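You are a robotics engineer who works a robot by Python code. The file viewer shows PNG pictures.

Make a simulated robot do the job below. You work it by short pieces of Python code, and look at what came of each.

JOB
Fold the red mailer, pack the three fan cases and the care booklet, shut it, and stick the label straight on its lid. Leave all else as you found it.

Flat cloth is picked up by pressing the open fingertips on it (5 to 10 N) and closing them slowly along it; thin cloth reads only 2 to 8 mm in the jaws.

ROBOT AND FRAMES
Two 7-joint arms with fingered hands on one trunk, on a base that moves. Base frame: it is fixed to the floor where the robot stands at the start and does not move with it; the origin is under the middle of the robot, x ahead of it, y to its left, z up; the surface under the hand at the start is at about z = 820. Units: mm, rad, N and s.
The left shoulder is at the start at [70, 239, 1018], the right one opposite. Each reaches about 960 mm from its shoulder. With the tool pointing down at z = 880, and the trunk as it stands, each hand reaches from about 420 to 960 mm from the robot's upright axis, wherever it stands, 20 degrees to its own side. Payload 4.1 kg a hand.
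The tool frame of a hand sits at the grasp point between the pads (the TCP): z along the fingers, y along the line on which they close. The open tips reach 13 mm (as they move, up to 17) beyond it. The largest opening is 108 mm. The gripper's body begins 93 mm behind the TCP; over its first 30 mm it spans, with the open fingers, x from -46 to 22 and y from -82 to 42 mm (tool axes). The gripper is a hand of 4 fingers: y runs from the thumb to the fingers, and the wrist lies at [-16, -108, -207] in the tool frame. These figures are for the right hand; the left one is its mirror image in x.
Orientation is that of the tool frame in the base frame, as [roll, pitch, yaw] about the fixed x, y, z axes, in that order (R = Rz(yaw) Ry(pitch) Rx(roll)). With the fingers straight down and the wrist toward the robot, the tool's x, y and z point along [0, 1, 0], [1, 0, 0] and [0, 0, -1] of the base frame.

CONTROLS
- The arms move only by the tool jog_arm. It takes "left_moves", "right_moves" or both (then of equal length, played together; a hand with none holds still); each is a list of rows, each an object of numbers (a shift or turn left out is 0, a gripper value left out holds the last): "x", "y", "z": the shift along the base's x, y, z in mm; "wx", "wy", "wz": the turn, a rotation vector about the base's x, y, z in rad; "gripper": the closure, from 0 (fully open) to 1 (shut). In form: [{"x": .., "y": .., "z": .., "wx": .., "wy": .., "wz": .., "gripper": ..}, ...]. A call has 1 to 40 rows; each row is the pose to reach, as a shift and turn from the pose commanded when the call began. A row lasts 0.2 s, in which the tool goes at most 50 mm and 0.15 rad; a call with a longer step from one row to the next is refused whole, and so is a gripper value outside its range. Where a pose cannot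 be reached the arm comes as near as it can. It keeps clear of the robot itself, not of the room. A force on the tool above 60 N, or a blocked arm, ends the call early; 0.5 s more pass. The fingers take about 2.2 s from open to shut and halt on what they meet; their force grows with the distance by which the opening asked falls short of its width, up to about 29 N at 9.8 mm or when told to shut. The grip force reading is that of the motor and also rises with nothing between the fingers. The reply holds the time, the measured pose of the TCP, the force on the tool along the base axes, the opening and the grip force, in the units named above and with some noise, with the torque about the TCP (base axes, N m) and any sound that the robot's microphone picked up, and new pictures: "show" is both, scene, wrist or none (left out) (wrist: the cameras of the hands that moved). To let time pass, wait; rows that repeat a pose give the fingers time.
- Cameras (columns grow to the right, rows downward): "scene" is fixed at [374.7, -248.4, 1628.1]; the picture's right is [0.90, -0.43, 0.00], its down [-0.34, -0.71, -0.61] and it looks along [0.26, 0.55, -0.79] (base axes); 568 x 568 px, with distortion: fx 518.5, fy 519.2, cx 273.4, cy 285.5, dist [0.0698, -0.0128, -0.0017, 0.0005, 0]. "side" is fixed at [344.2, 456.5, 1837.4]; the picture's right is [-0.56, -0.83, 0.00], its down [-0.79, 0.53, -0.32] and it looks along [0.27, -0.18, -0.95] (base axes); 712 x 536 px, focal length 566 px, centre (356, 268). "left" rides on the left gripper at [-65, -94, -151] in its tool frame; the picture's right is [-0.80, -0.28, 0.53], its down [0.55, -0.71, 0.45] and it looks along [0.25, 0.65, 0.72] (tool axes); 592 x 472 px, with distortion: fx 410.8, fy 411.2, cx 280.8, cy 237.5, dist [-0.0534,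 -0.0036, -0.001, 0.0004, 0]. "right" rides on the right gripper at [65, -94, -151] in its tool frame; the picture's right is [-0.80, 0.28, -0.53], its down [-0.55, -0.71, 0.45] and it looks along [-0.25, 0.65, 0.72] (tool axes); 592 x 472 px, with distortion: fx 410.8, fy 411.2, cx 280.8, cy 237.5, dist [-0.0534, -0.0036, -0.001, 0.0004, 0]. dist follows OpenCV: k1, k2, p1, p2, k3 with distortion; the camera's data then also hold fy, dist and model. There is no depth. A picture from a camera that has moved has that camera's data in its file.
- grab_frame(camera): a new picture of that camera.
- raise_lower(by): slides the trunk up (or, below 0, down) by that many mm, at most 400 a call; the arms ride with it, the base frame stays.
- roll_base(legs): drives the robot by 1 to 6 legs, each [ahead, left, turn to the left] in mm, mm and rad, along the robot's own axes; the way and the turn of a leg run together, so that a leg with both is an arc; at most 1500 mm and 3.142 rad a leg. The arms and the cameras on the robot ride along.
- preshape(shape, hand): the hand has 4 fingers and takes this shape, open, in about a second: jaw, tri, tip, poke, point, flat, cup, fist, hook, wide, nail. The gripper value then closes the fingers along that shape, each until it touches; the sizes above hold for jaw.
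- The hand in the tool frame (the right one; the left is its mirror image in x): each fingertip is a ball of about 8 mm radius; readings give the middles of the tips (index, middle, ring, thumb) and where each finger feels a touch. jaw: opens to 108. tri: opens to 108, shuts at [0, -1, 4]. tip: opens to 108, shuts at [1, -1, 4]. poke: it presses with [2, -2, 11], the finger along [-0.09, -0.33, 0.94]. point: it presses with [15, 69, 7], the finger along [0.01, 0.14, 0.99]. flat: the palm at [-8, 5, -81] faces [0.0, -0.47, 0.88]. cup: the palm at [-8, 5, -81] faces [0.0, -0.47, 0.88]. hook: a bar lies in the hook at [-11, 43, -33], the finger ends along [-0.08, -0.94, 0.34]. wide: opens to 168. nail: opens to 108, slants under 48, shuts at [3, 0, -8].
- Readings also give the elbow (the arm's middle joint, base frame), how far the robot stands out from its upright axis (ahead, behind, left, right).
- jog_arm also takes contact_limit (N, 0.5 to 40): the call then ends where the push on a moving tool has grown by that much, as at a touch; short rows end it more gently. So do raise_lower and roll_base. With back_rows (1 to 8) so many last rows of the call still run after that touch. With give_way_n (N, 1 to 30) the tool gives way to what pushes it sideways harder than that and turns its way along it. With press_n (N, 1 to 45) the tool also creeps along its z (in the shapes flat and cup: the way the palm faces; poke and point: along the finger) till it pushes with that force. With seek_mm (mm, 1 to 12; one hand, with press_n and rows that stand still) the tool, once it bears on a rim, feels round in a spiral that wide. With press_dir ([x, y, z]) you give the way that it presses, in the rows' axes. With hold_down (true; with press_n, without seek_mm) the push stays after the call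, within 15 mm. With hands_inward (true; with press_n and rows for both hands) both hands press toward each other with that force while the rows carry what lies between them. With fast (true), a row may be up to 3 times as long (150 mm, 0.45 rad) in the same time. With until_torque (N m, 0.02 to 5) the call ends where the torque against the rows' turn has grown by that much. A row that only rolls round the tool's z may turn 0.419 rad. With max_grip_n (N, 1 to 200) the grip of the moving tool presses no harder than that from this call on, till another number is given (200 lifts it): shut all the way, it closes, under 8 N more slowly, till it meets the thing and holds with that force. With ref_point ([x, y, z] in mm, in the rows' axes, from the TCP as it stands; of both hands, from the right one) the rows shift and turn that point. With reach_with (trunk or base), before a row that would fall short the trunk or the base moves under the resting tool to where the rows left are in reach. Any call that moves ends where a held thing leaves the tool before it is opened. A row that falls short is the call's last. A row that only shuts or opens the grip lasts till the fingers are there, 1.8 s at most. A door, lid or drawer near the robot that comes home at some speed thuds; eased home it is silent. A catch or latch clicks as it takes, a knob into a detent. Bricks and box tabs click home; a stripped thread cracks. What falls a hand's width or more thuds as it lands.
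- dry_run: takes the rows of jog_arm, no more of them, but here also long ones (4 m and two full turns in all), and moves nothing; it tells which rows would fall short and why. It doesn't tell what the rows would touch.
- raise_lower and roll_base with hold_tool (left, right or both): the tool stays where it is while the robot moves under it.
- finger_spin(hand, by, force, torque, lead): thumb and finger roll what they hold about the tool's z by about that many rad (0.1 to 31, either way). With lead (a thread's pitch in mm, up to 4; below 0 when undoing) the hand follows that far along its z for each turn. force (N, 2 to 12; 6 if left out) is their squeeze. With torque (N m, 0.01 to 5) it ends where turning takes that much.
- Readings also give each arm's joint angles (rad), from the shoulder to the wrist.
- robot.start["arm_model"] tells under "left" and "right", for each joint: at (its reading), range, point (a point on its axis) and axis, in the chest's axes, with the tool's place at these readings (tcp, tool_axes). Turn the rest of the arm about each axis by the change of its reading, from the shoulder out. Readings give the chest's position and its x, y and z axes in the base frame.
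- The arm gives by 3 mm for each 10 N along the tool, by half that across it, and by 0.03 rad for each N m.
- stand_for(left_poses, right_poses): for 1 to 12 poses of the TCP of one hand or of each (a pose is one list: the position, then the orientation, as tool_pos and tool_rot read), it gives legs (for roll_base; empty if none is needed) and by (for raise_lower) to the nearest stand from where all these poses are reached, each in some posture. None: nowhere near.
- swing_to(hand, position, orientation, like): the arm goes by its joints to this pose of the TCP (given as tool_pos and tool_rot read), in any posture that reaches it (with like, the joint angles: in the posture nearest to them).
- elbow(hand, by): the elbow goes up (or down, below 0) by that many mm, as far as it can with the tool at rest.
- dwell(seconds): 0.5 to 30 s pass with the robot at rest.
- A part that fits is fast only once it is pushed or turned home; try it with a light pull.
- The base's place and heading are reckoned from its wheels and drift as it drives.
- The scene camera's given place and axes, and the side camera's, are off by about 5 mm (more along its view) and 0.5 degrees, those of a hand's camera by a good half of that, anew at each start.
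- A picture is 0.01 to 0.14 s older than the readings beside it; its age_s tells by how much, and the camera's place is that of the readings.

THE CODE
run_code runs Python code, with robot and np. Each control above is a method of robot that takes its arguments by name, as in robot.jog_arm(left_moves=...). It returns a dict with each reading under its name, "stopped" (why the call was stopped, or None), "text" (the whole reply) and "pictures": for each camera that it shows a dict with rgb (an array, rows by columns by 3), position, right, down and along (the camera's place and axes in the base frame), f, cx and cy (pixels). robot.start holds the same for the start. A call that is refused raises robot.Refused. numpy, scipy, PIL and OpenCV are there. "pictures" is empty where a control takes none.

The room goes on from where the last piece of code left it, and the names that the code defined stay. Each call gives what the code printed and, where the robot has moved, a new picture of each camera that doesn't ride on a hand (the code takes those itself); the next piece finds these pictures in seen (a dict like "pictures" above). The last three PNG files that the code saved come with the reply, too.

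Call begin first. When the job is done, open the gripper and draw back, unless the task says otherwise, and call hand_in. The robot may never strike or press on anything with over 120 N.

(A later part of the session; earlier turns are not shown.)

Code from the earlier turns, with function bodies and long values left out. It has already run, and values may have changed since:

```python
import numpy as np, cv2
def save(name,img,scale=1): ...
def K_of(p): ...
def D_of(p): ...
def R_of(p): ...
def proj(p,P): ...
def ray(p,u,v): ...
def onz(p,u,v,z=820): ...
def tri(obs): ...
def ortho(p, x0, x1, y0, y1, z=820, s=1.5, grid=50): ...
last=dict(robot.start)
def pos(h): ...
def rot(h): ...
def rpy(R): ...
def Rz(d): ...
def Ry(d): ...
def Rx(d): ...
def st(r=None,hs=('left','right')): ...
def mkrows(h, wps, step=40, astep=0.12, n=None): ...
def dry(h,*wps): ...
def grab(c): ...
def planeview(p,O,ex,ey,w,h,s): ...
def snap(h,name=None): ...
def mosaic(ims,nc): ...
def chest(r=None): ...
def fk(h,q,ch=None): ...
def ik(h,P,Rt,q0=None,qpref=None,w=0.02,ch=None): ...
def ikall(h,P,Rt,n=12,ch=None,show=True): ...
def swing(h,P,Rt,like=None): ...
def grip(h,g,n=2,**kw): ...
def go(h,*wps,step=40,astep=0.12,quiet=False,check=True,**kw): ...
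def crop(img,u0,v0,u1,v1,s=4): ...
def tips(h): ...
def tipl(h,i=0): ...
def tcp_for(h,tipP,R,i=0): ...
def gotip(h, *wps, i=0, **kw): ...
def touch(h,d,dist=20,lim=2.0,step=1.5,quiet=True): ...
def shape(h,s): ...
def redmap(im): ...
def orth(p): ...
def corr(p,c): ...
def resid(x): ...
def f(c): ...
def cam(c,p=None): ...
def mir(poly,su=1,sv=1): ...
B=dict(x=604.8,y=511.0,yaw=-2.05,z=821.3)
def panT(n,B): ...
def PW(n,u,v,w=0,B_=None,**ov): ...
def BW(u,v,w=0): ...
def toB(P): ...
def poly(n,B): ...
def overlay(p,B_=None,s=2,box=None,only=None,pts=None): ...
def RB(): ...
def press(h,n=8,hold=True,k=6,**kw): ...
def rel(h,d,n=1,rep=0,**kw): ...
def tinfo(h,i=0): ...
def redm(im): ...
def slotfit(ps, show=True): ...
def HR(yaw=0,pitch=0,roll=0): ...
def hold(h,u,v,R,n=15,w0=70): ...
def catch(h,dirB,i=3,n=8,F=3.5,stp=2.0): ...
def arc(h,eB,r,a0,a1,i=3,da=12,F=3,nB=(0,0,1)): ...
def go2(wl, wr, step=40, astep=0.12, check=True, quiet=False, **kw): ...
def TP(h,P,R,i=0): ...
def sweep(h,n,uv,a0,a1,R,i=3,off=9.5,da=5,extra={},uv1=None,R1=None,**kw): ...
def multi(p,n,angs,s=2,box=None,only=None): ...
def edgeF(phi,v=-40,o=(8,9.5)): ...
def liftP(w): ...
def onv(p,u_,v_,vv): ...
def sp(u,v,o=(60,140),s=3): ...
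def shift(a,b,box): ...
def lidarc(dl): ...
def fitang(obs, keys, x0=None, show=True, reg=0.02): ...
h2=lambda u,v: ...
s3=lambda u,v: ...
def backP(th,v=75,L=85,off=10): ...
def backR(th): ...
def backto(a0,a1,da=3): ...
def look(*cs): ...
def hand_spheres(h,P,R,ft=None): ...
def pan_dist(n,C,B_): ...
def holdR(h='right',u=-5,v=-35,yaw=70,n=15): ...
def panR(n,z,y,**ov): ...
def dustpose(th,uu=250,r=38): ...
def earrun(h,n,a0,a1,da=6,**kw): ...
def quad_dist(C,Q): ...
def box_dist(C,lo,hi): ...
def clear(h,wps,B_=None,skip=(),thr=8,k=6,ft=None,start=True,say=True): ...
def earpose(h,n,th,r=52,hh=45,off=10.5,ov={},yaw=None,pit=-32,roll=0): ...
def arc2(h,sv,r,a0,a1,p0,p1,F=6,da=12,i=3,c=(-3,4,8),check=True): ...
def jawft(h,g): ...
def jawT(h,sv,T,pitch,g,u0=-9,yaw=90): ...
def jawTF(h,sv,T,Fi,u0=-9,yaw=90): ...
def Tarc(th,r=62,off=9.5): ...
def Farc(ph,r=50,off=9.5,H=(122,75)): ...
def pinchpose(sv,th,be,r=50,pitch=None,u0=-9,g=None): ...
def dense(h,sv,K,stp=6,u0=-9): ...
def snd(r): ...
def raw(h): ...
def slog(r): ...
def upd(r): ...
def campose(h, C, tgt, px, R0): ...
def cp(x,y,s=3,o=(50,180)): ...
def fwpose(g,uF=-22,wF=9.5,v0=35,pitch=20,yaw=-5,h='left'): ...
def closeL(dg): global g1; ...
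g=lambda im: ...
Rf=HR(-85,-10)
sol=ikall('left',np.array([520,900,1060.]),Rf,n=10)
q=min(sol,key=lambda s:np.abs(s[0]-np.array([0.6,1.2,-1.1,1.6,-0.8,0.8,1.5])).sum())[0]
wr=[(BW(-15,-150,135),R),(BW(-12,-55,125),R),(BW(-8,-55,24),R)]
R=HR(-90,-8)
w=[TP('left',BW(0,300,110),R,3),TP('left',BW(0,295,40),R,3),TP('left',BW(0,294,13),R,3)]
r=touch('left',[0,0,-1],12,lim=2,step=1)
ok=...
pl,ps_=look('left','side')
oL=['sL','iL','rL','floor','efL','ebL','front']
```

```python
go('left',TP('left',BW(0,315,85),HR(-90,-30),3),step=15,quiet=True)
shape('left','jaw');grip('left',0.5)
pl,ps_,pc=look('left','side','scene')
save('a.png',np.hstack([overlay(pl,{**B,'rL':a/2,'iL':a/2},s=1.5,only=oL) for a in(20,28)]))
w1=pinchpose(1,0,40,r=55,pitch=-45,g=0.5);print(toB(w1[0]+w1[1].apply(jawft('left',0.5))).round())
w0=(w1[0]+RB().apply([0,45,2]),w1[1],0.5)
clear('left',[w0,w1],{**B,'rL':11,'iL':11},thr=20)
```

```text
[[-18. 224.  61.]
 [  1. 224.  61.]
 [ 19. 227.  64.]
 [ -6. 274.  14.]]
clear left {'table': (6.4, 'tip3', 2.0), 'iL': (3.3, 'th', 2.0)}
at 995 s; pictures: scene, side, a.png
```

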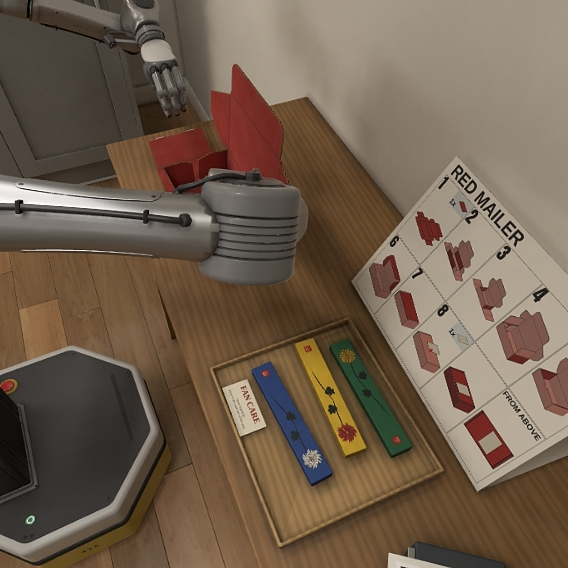

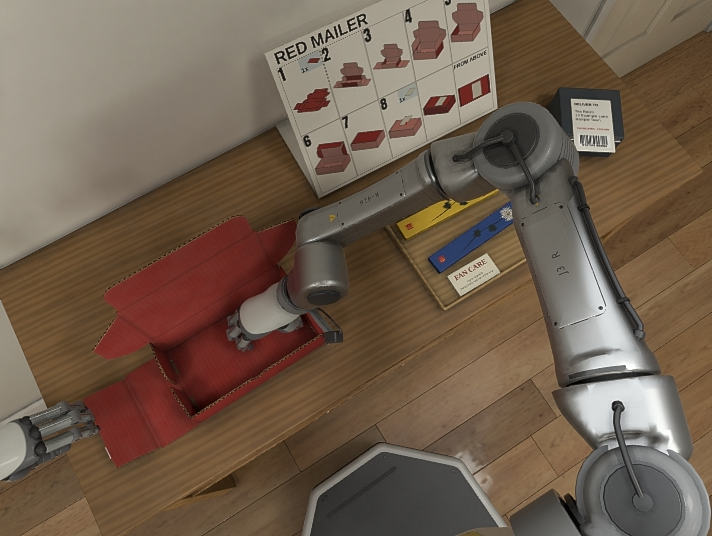

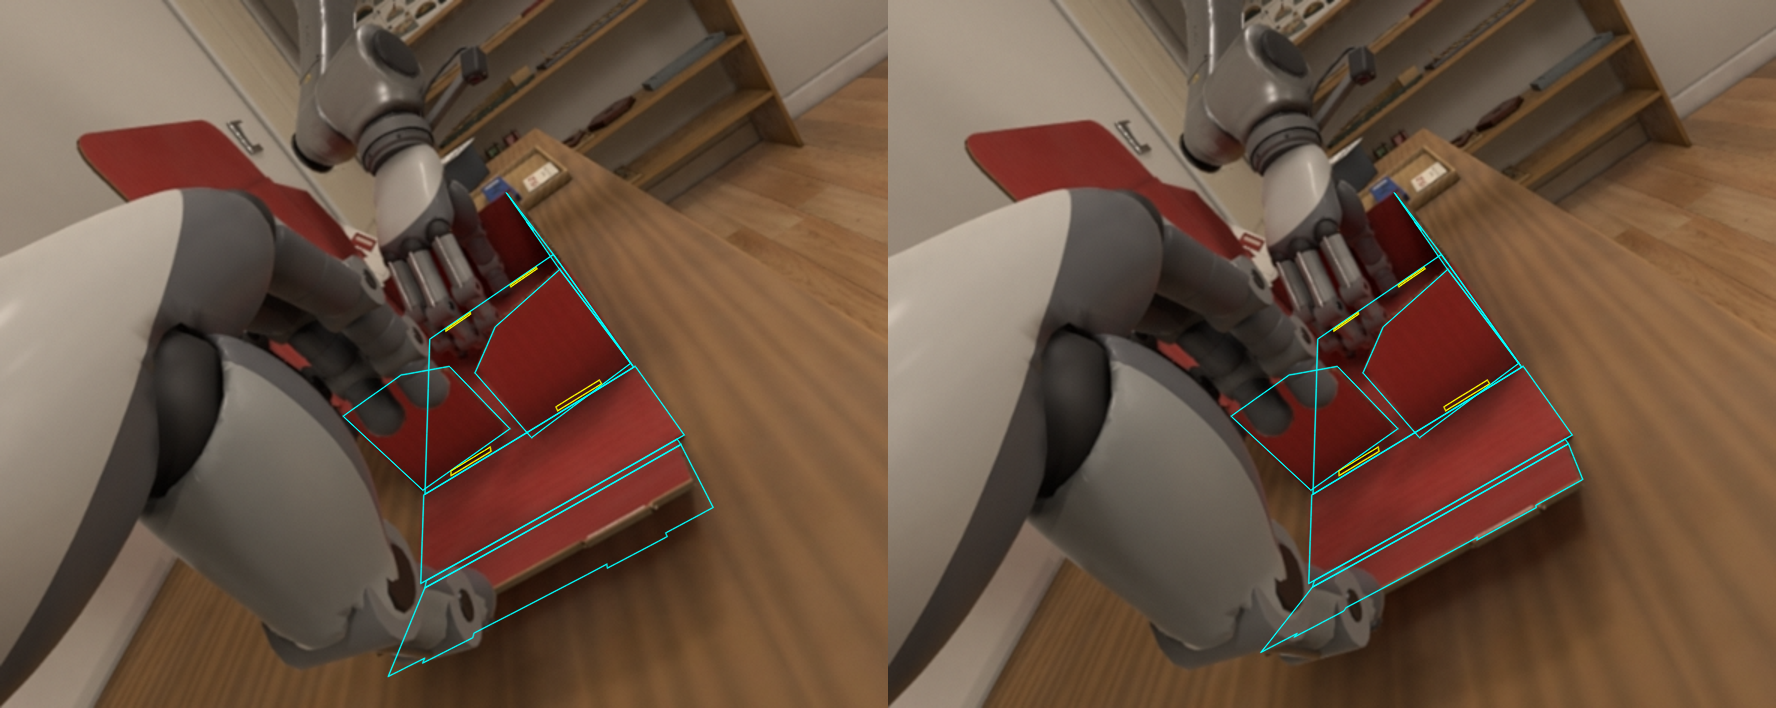

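```python
B.update(rL=13.5,iL=13.5,sL=0)
w1=pinchpose(1,0,42,r=53,pitch=-45,g=0.5);w0=(w1[0]+RB().apply([0,48,2]),w1[1],0.5)
go('left',w0,step=15,quiet=True);go('left',w1,step=8,quiet=True);tinfo('left',3)
grip('left',1.0,n=3,max_grip_n=12);tinfo('left',3);raw('left')
A=[(0,50,-38),(1,60,-29),(2,70,-20),(3,80,-11),(4,90,-2),(6,99,4),(6,99,4)]
go('left',*[pinchpose(1,a,b,r=53,pitch=p) for a,b,p in A],step=5,astep=0.06,quiet=True);tinfo('left',3)
go('left',*[pinchpose(1,a,101,r=53) for a in(12,18,24,30,30)],step=5,quiet=True);tinfo('left',3)
pl,pr,ps_=look('left','right','side')
B1={**B,'sL':30,'rL':35.5,'iL':35.5}
save('a.png',np.hstack([overlay(pl,B1,s=1.5,only=oL),overlay(pr,B1,s=1.5,only=oL+['dL'])]));save('b.png',overlay(ps_,B1,s=3,box=(50,180,420,500)))
```

```text
left tip [ -6.5 272.5  13.3] F [ 0.2 -0.1 -0.2] touch None  []
left tip [-10.3 255.9  30.4] F [ 0.2 -0.1  0.8] touch [[-8.5, -1.7, 3.6], [9.4, -1.8, 3.5], [28.7, -1.9, 1.7], [-0.5, -4.7, 1.7]]  []
  TCP [ -9.3 249.6  39.8] ft [[-7.6, 2.8, 3.6], [9.4, 3.9, 2.7], [28.2, 2.7, -0.1], [-1.0, -11.1, 2.2]] gap 2.8 gf 11.8
left tip [-10.6 207.9  66.7] F [-0.2  3.1  0.3] touch [[-8.2, -2.7, 2.8], [10.1, -3.0, 1.9], [27.5, -2.9, 0.1], [-1.4, -5.9, 2.3]]  []
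left tip [ -9.7 195.2  96.7] F [-1.1  0.7 -1.5] touch [[-9.5, -2.9, 4.0], [10.1, -3.2, 2.5], [26.5, -2.3, -0.3], [-0.9, -6.2, 2.4]]  []
at 1008 s; pictures: scene, side, a.png, b.png
```

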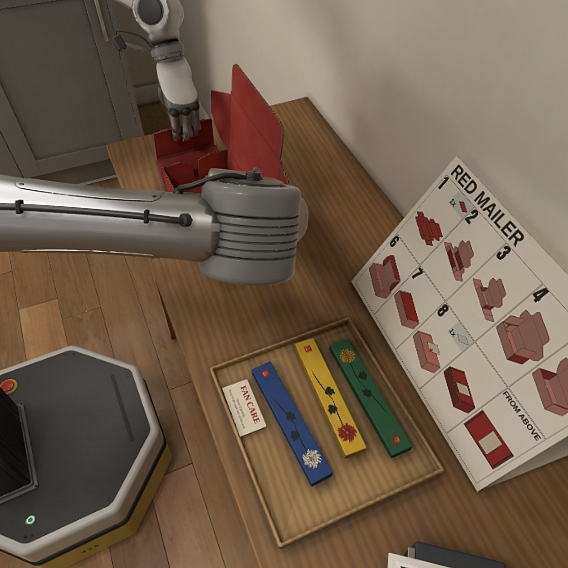

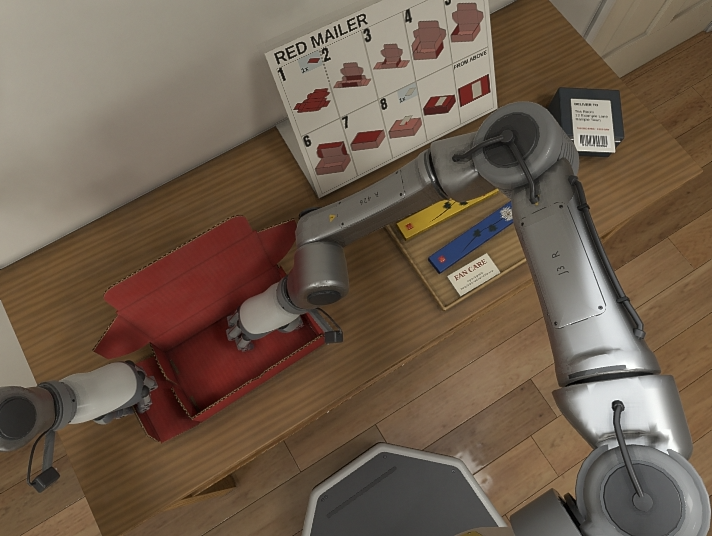

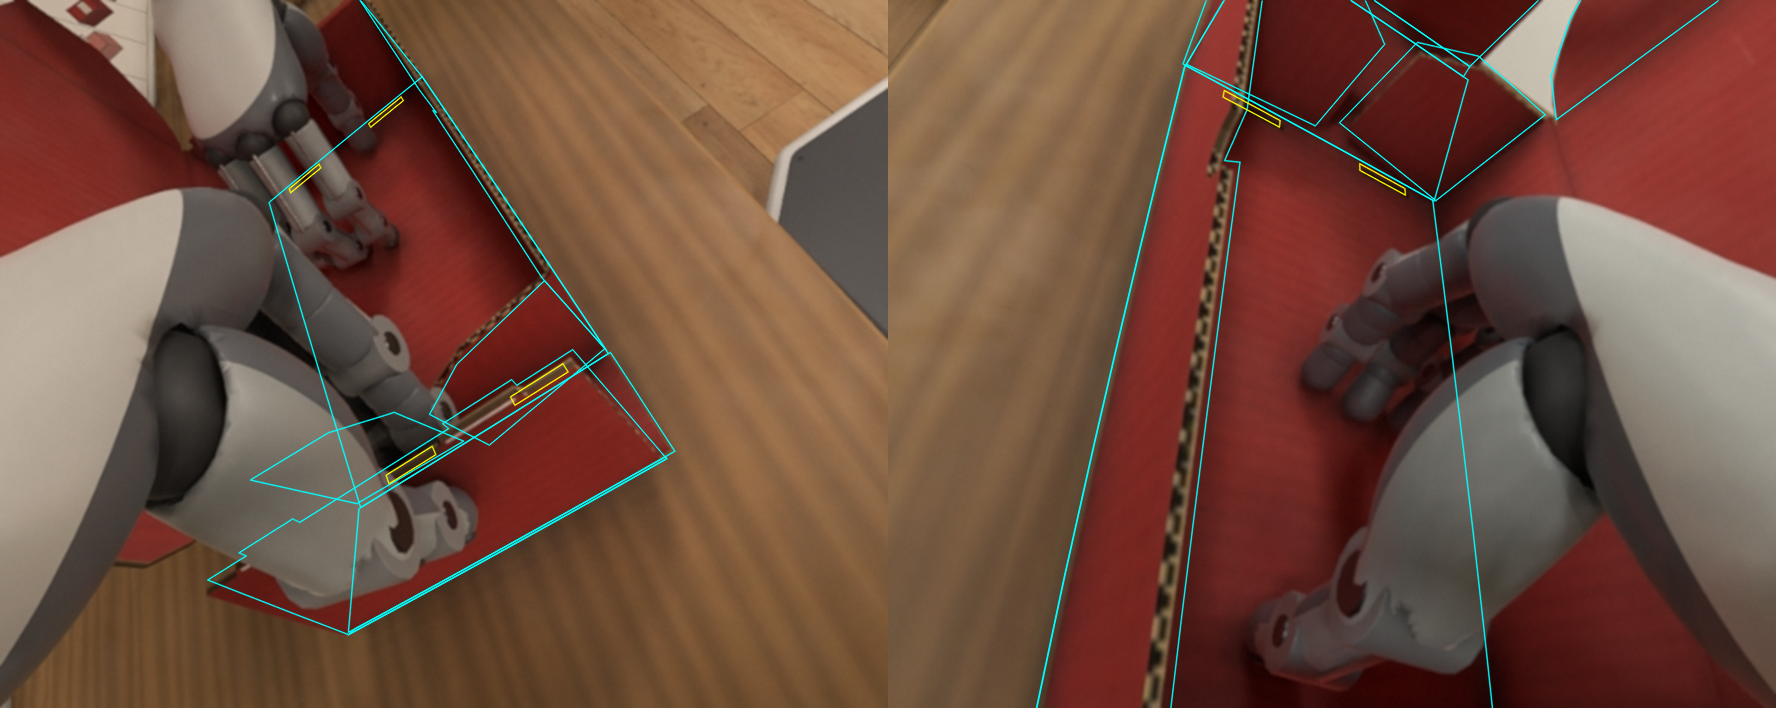

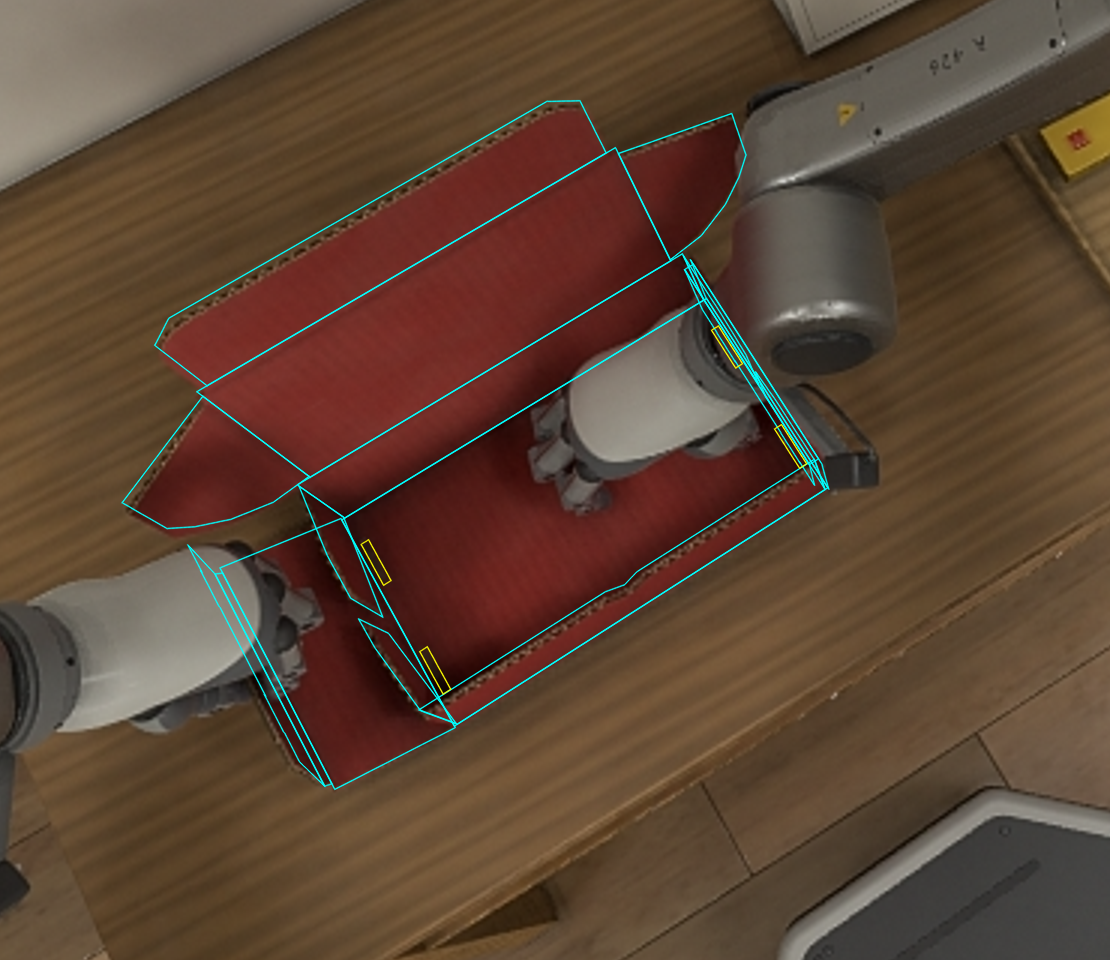

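```python
B['front']=90
for A in([36,42,42],[48,54,54],[60,60]):
    go('left',*[pinchpose(1,a,101,r=53) for a in A],step=4,quiet=True);print(A[-1],end=' ');tinfo('left',3)
pl,pr,ps_=look('left','right','side')
B1={**B,'sL':60,'rL':20.5,'iL':20.5}
save('a.png',np.hstack([overlay(pl,B1,s=1.5,only=oL),overlay(pr,B1,s=1.5,only=oL+['dL'])]));save('b.png',overlay(ps_,B1,s=3,box=(50,180,420,500)))
```

```text
42 left tip [-10.6 185.4 109.5] F [ 1.2  0.1 -1. ] touch [[-7.4, -2.9, 3.8], [10.6, -2.9, 2.0], [26.9, -3.1, 0.3], [-1.9, -6.2, 2.8]]  []
54 left tip [ -8.2 178.  115.8] F [-0.2  5.6 -4.5] touch [[-9.7, -3.7, 3.2], [9.7, -3.8, 2.7], [27.4, -4.3, -1.4], [0.2, -6.6, 2.9]]  []
60 left tip [ -9.8 168.2 122.3] F [ 0.3  4.7 -4.8] touch [[-8.6, -3.8, 3.7], [9.7, -3.8, 1.4], [27.2, -3.7, -0.9], [-0.1, -6.9, 2.8]]  []
at 1014 s; pictures: scene, side, a.png, b.png
```

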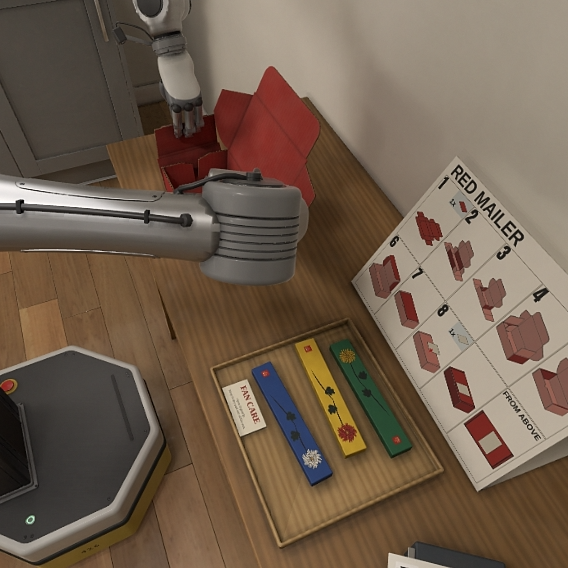

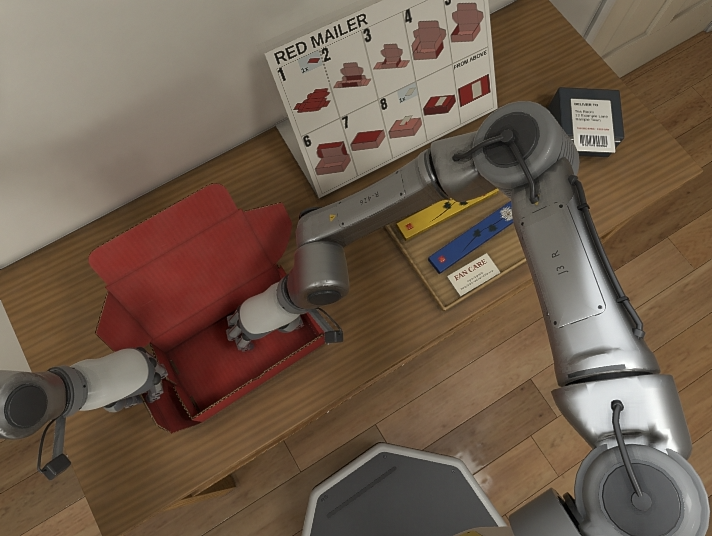

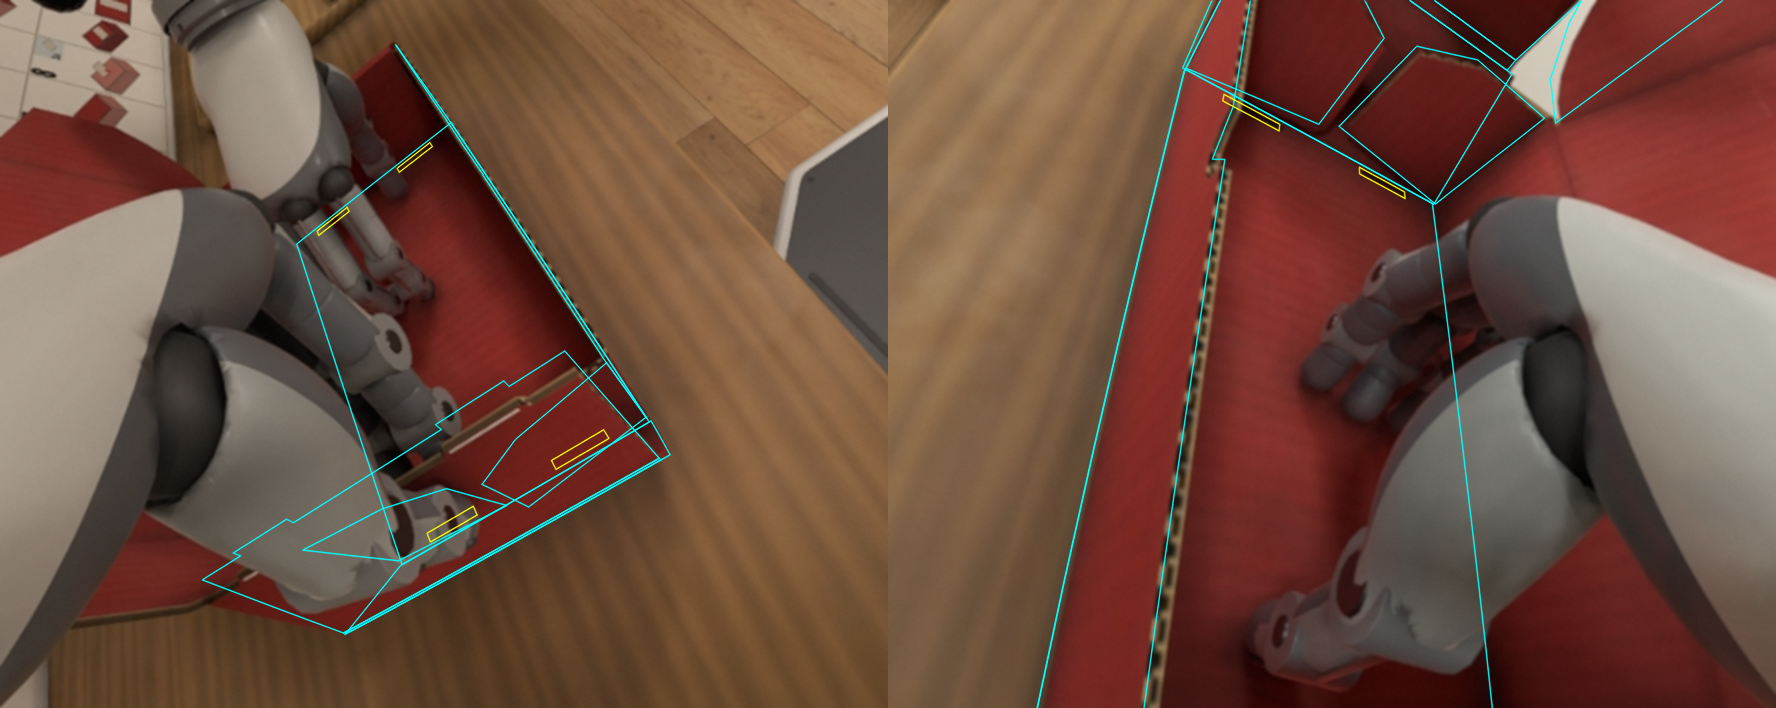

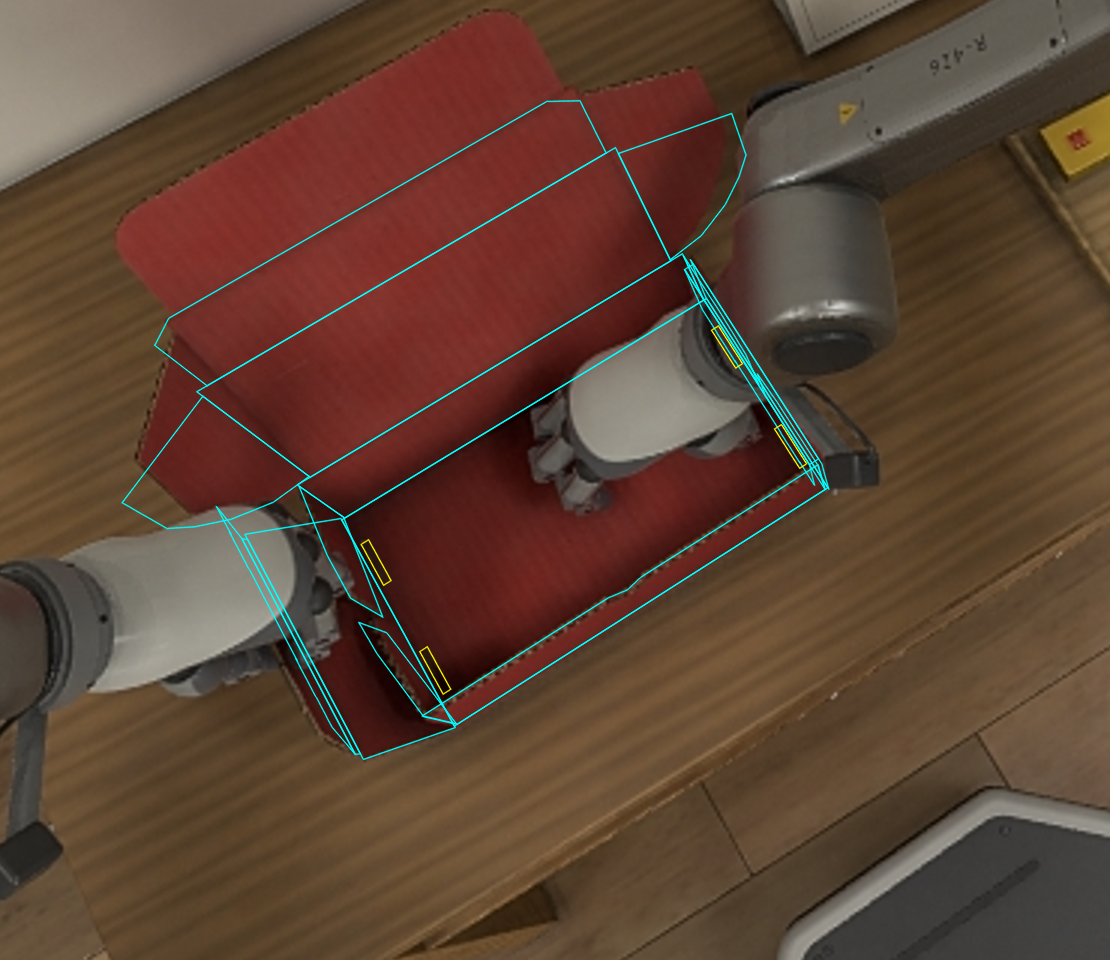

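```python
go('left',*[pinchpose(1,a,b,r=53) for a,b in[(54,100),(48,98),(42,95),(38,92),(36,90),(36,90)]],step=4,quiet=True);tinfo('left',3)
pl,pr,ps_,pc=look('left','right','side','scene')
B1={**B,'sL':36,'rL':27,'iL':27}
save('a.png',np.hstack([overlay(pl,B1,s=1.5),overlay(pc,B1,s=4,box=(140,40,360,217))]));save('b.png',overlay(ps_,B1,s=3,box=(50,180,420,500)))
```

```text
left tip [-10.7 199.3 105.2] F [-0.1 -0.6 -0.4] touch [[-8.9, -3.2, 4.5], [10.9, -3.4, 3.1], [26.8, -2.6, -0.2], [-0.9, -5.4, 2.1]]  []
at 1017 s; pictures: scene, side, a.png, b.png
```

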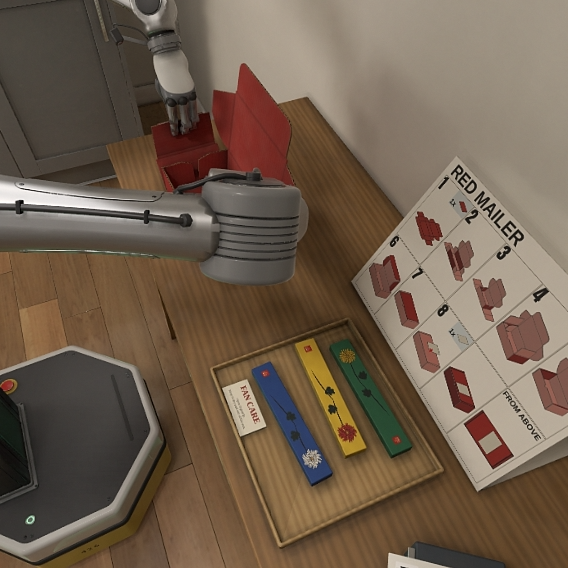

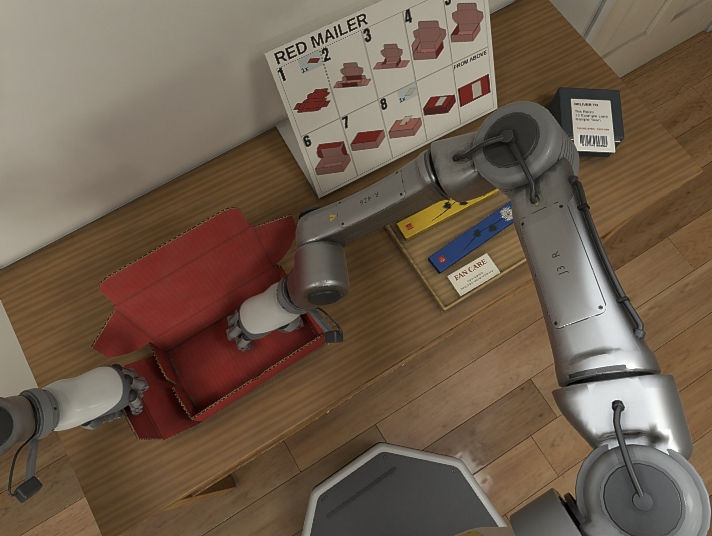

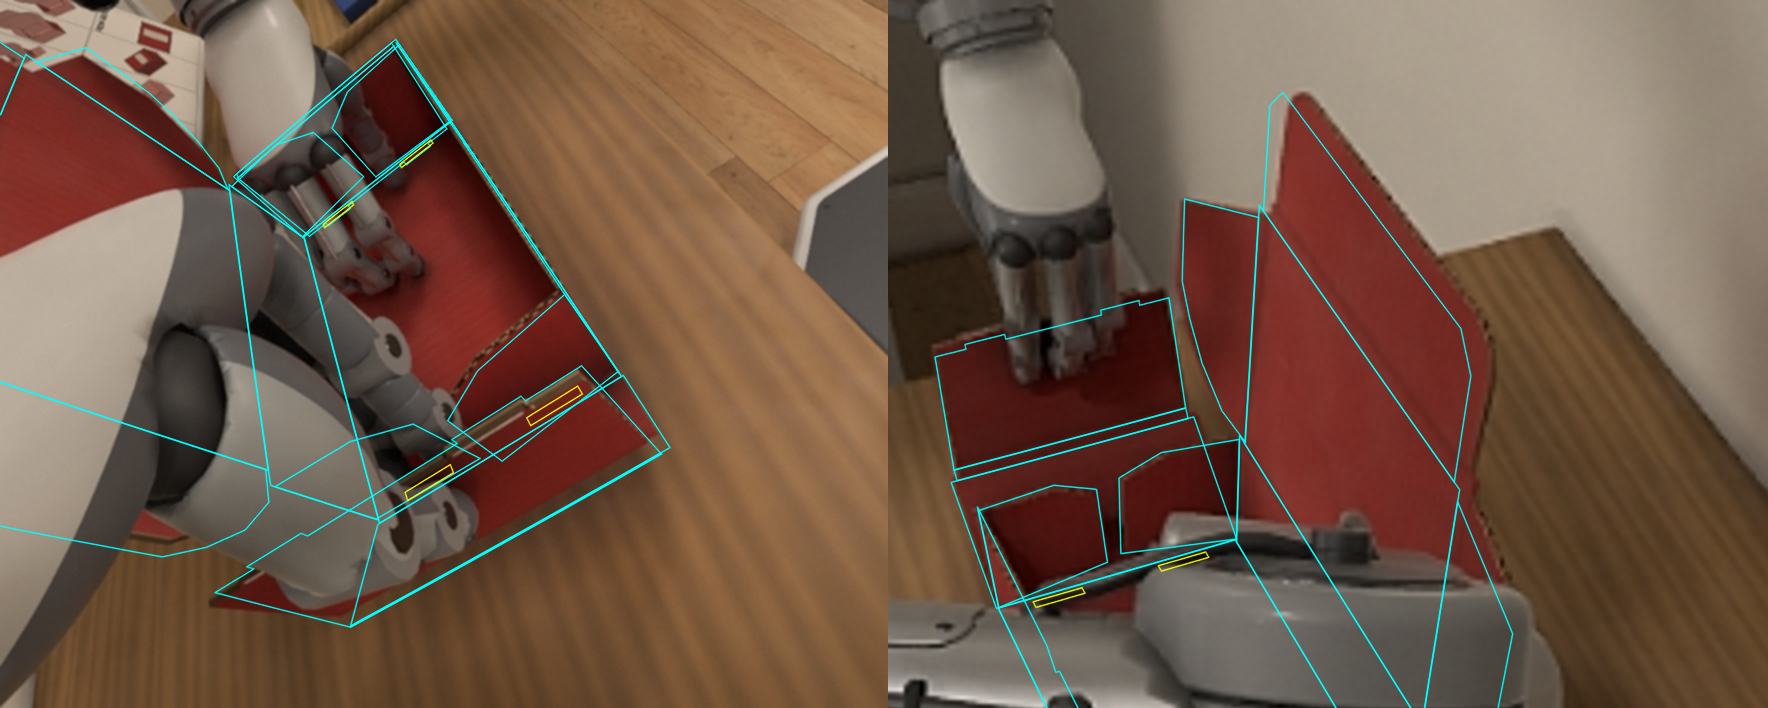

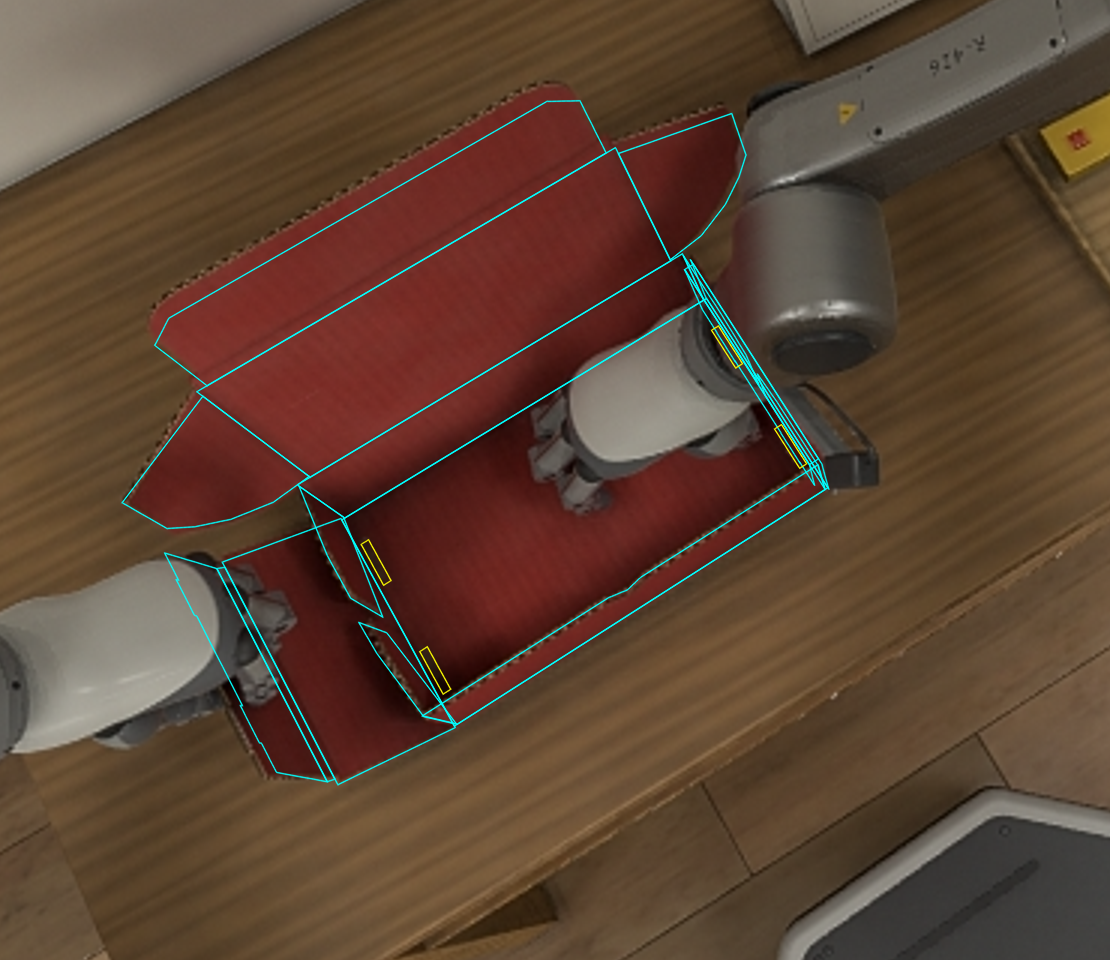

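```python
B.update(lid=-4.5,dL=19)
go('left',*[pinchpose(1,a,b,r=53) for a,b in[(31,88),(27,86),(27,86)]],step=4,quiet=True);tinfo('left',3)
grip('left',0.55,n=2)
go('left',(pos('left')+[0,0,50],None),(pos('left')+[-40,15,75],HR(-70,-8)),step=15,quiet=True)
shape('left','point')
B.update(sL=25,rL=29,iL=29)
R=HR(-25,-22)
P1=PW('dL',205,117.5+46,25);P2=PW('dL',205,117.5+46,9.5)
print(toB(P1).round(),toB(P2).round())
w=[TP('left',BW(10,180,165),R),TP('left',P1,R)]
clear('left',w,thr=20);dry('left',*w,TP('left',P2+[45,3,-6],R))
clear('left',[TP('left',P2+[45,3,-6],R)],{**B,'lid':-15,'dL':-20},start=False,thr=20)
pl,ps_,pc=look('left','side','scene')
save('a.png',np.hstack([overlay(pl,s=1.5),overlay(pc,s=4,box=(140,40,360,217))]))
```

```text
left tip [ -9.8 213.5  91.1] F [-1.1 -0.   1.1] touch [[-9.1, -3.8, 5.1], [11.3, -3.0, 2.9], [26.8, -3.2, 0.4], [-0.6, -6.5, 2.2]]  []
[ 51. 153. 139.] [ 65. 158. 136.]
clear left {'dL': (15.5, 'tip0', 2.0)}
every row is in reach
left fingertips at the last pose, as now bent (base frame): [[725.0, 687.0, 952.0], [654.0, 750.0, 977.0], [656.0, 767.0, 986.0], [689.0, 709.0, 966.0]]
clear left {'dL': (-3.5, 'tip0', 1.0)}
at 1026 s; pictures: scene, side, a.png
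```

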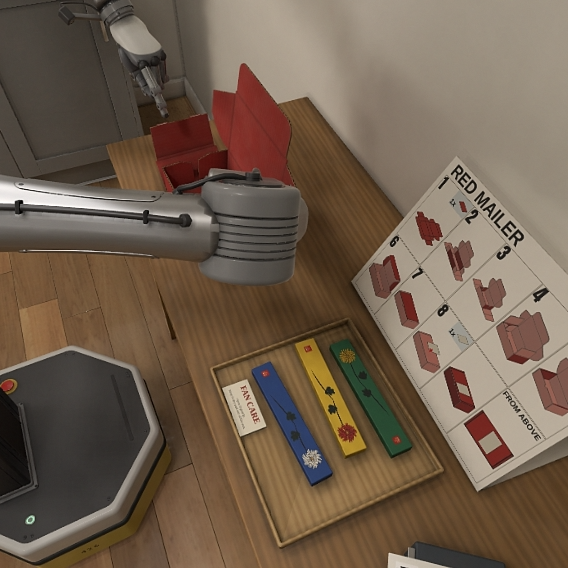

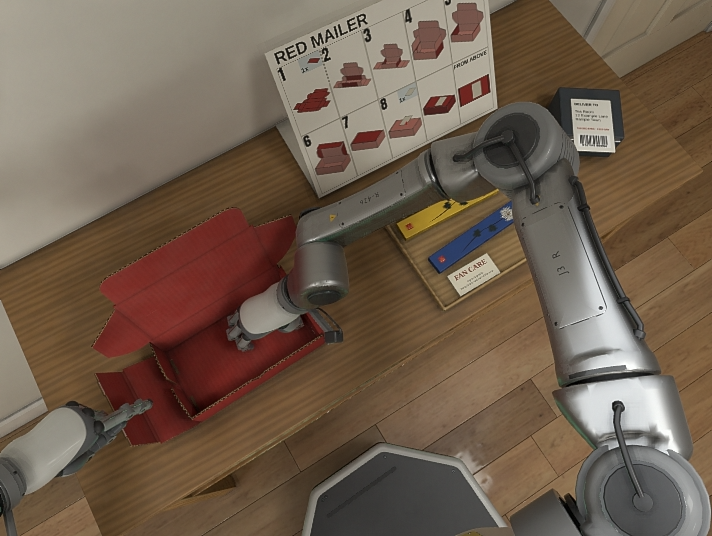

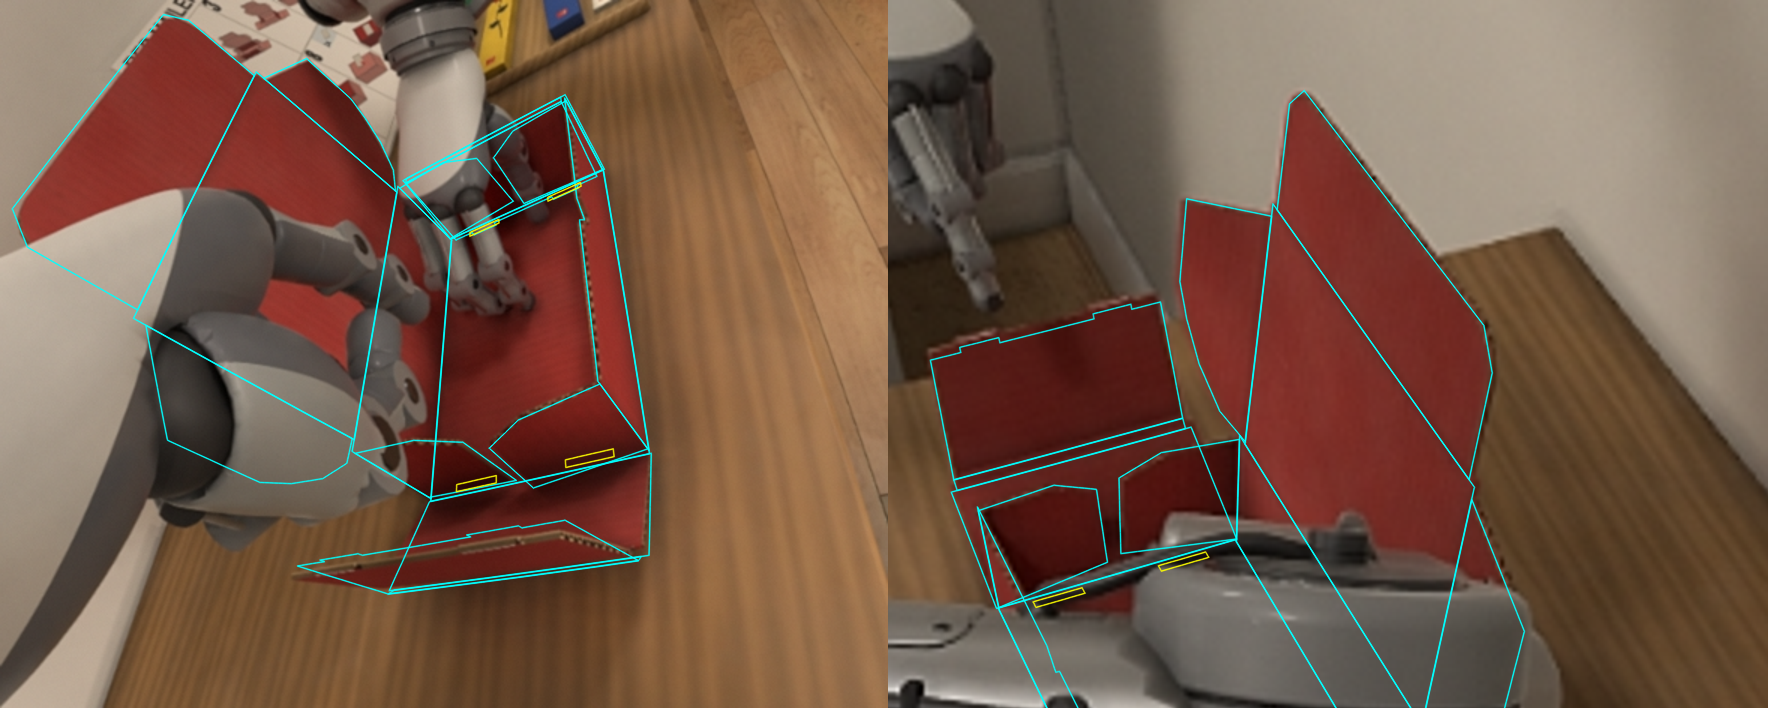

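```python
go('left',*w,step=20,quiet=True)
go('left',TP('left',P2+[0,4,0],R),TP('left',P2+[22,10,-3],R),TP('left',P2+[46,8,-6],R),TP('left',P2+[46,8,-6],R),step=6,quiet=True);tinfo('left')
ps1,pc1=look('side','scene')
go('left',TP('left',P2+[-15,10,0],R),TP('left',BW(10,195,170),R),step=12,quiet=True)
pl,ps_,pc=look('left','side','scene')
save('a.png',np.hstack([overlay(pc1,s=4,box=(140,40,360,217)),overlay(pc,s=4,box=(140,40,360,217))]));save('b.png',np.hstack([overlay(p,s=3,box=(50,160,350,480)) for p in(ps1,ps_)]))
```

```text
left tip [110.4 168.1 129.1] F [-1.   0.5  0.1] touch [[-11.1, 74.0, 6.3], None, None, None]  []
at 1036 s; pictures: scene, side, a.png, b.png
```

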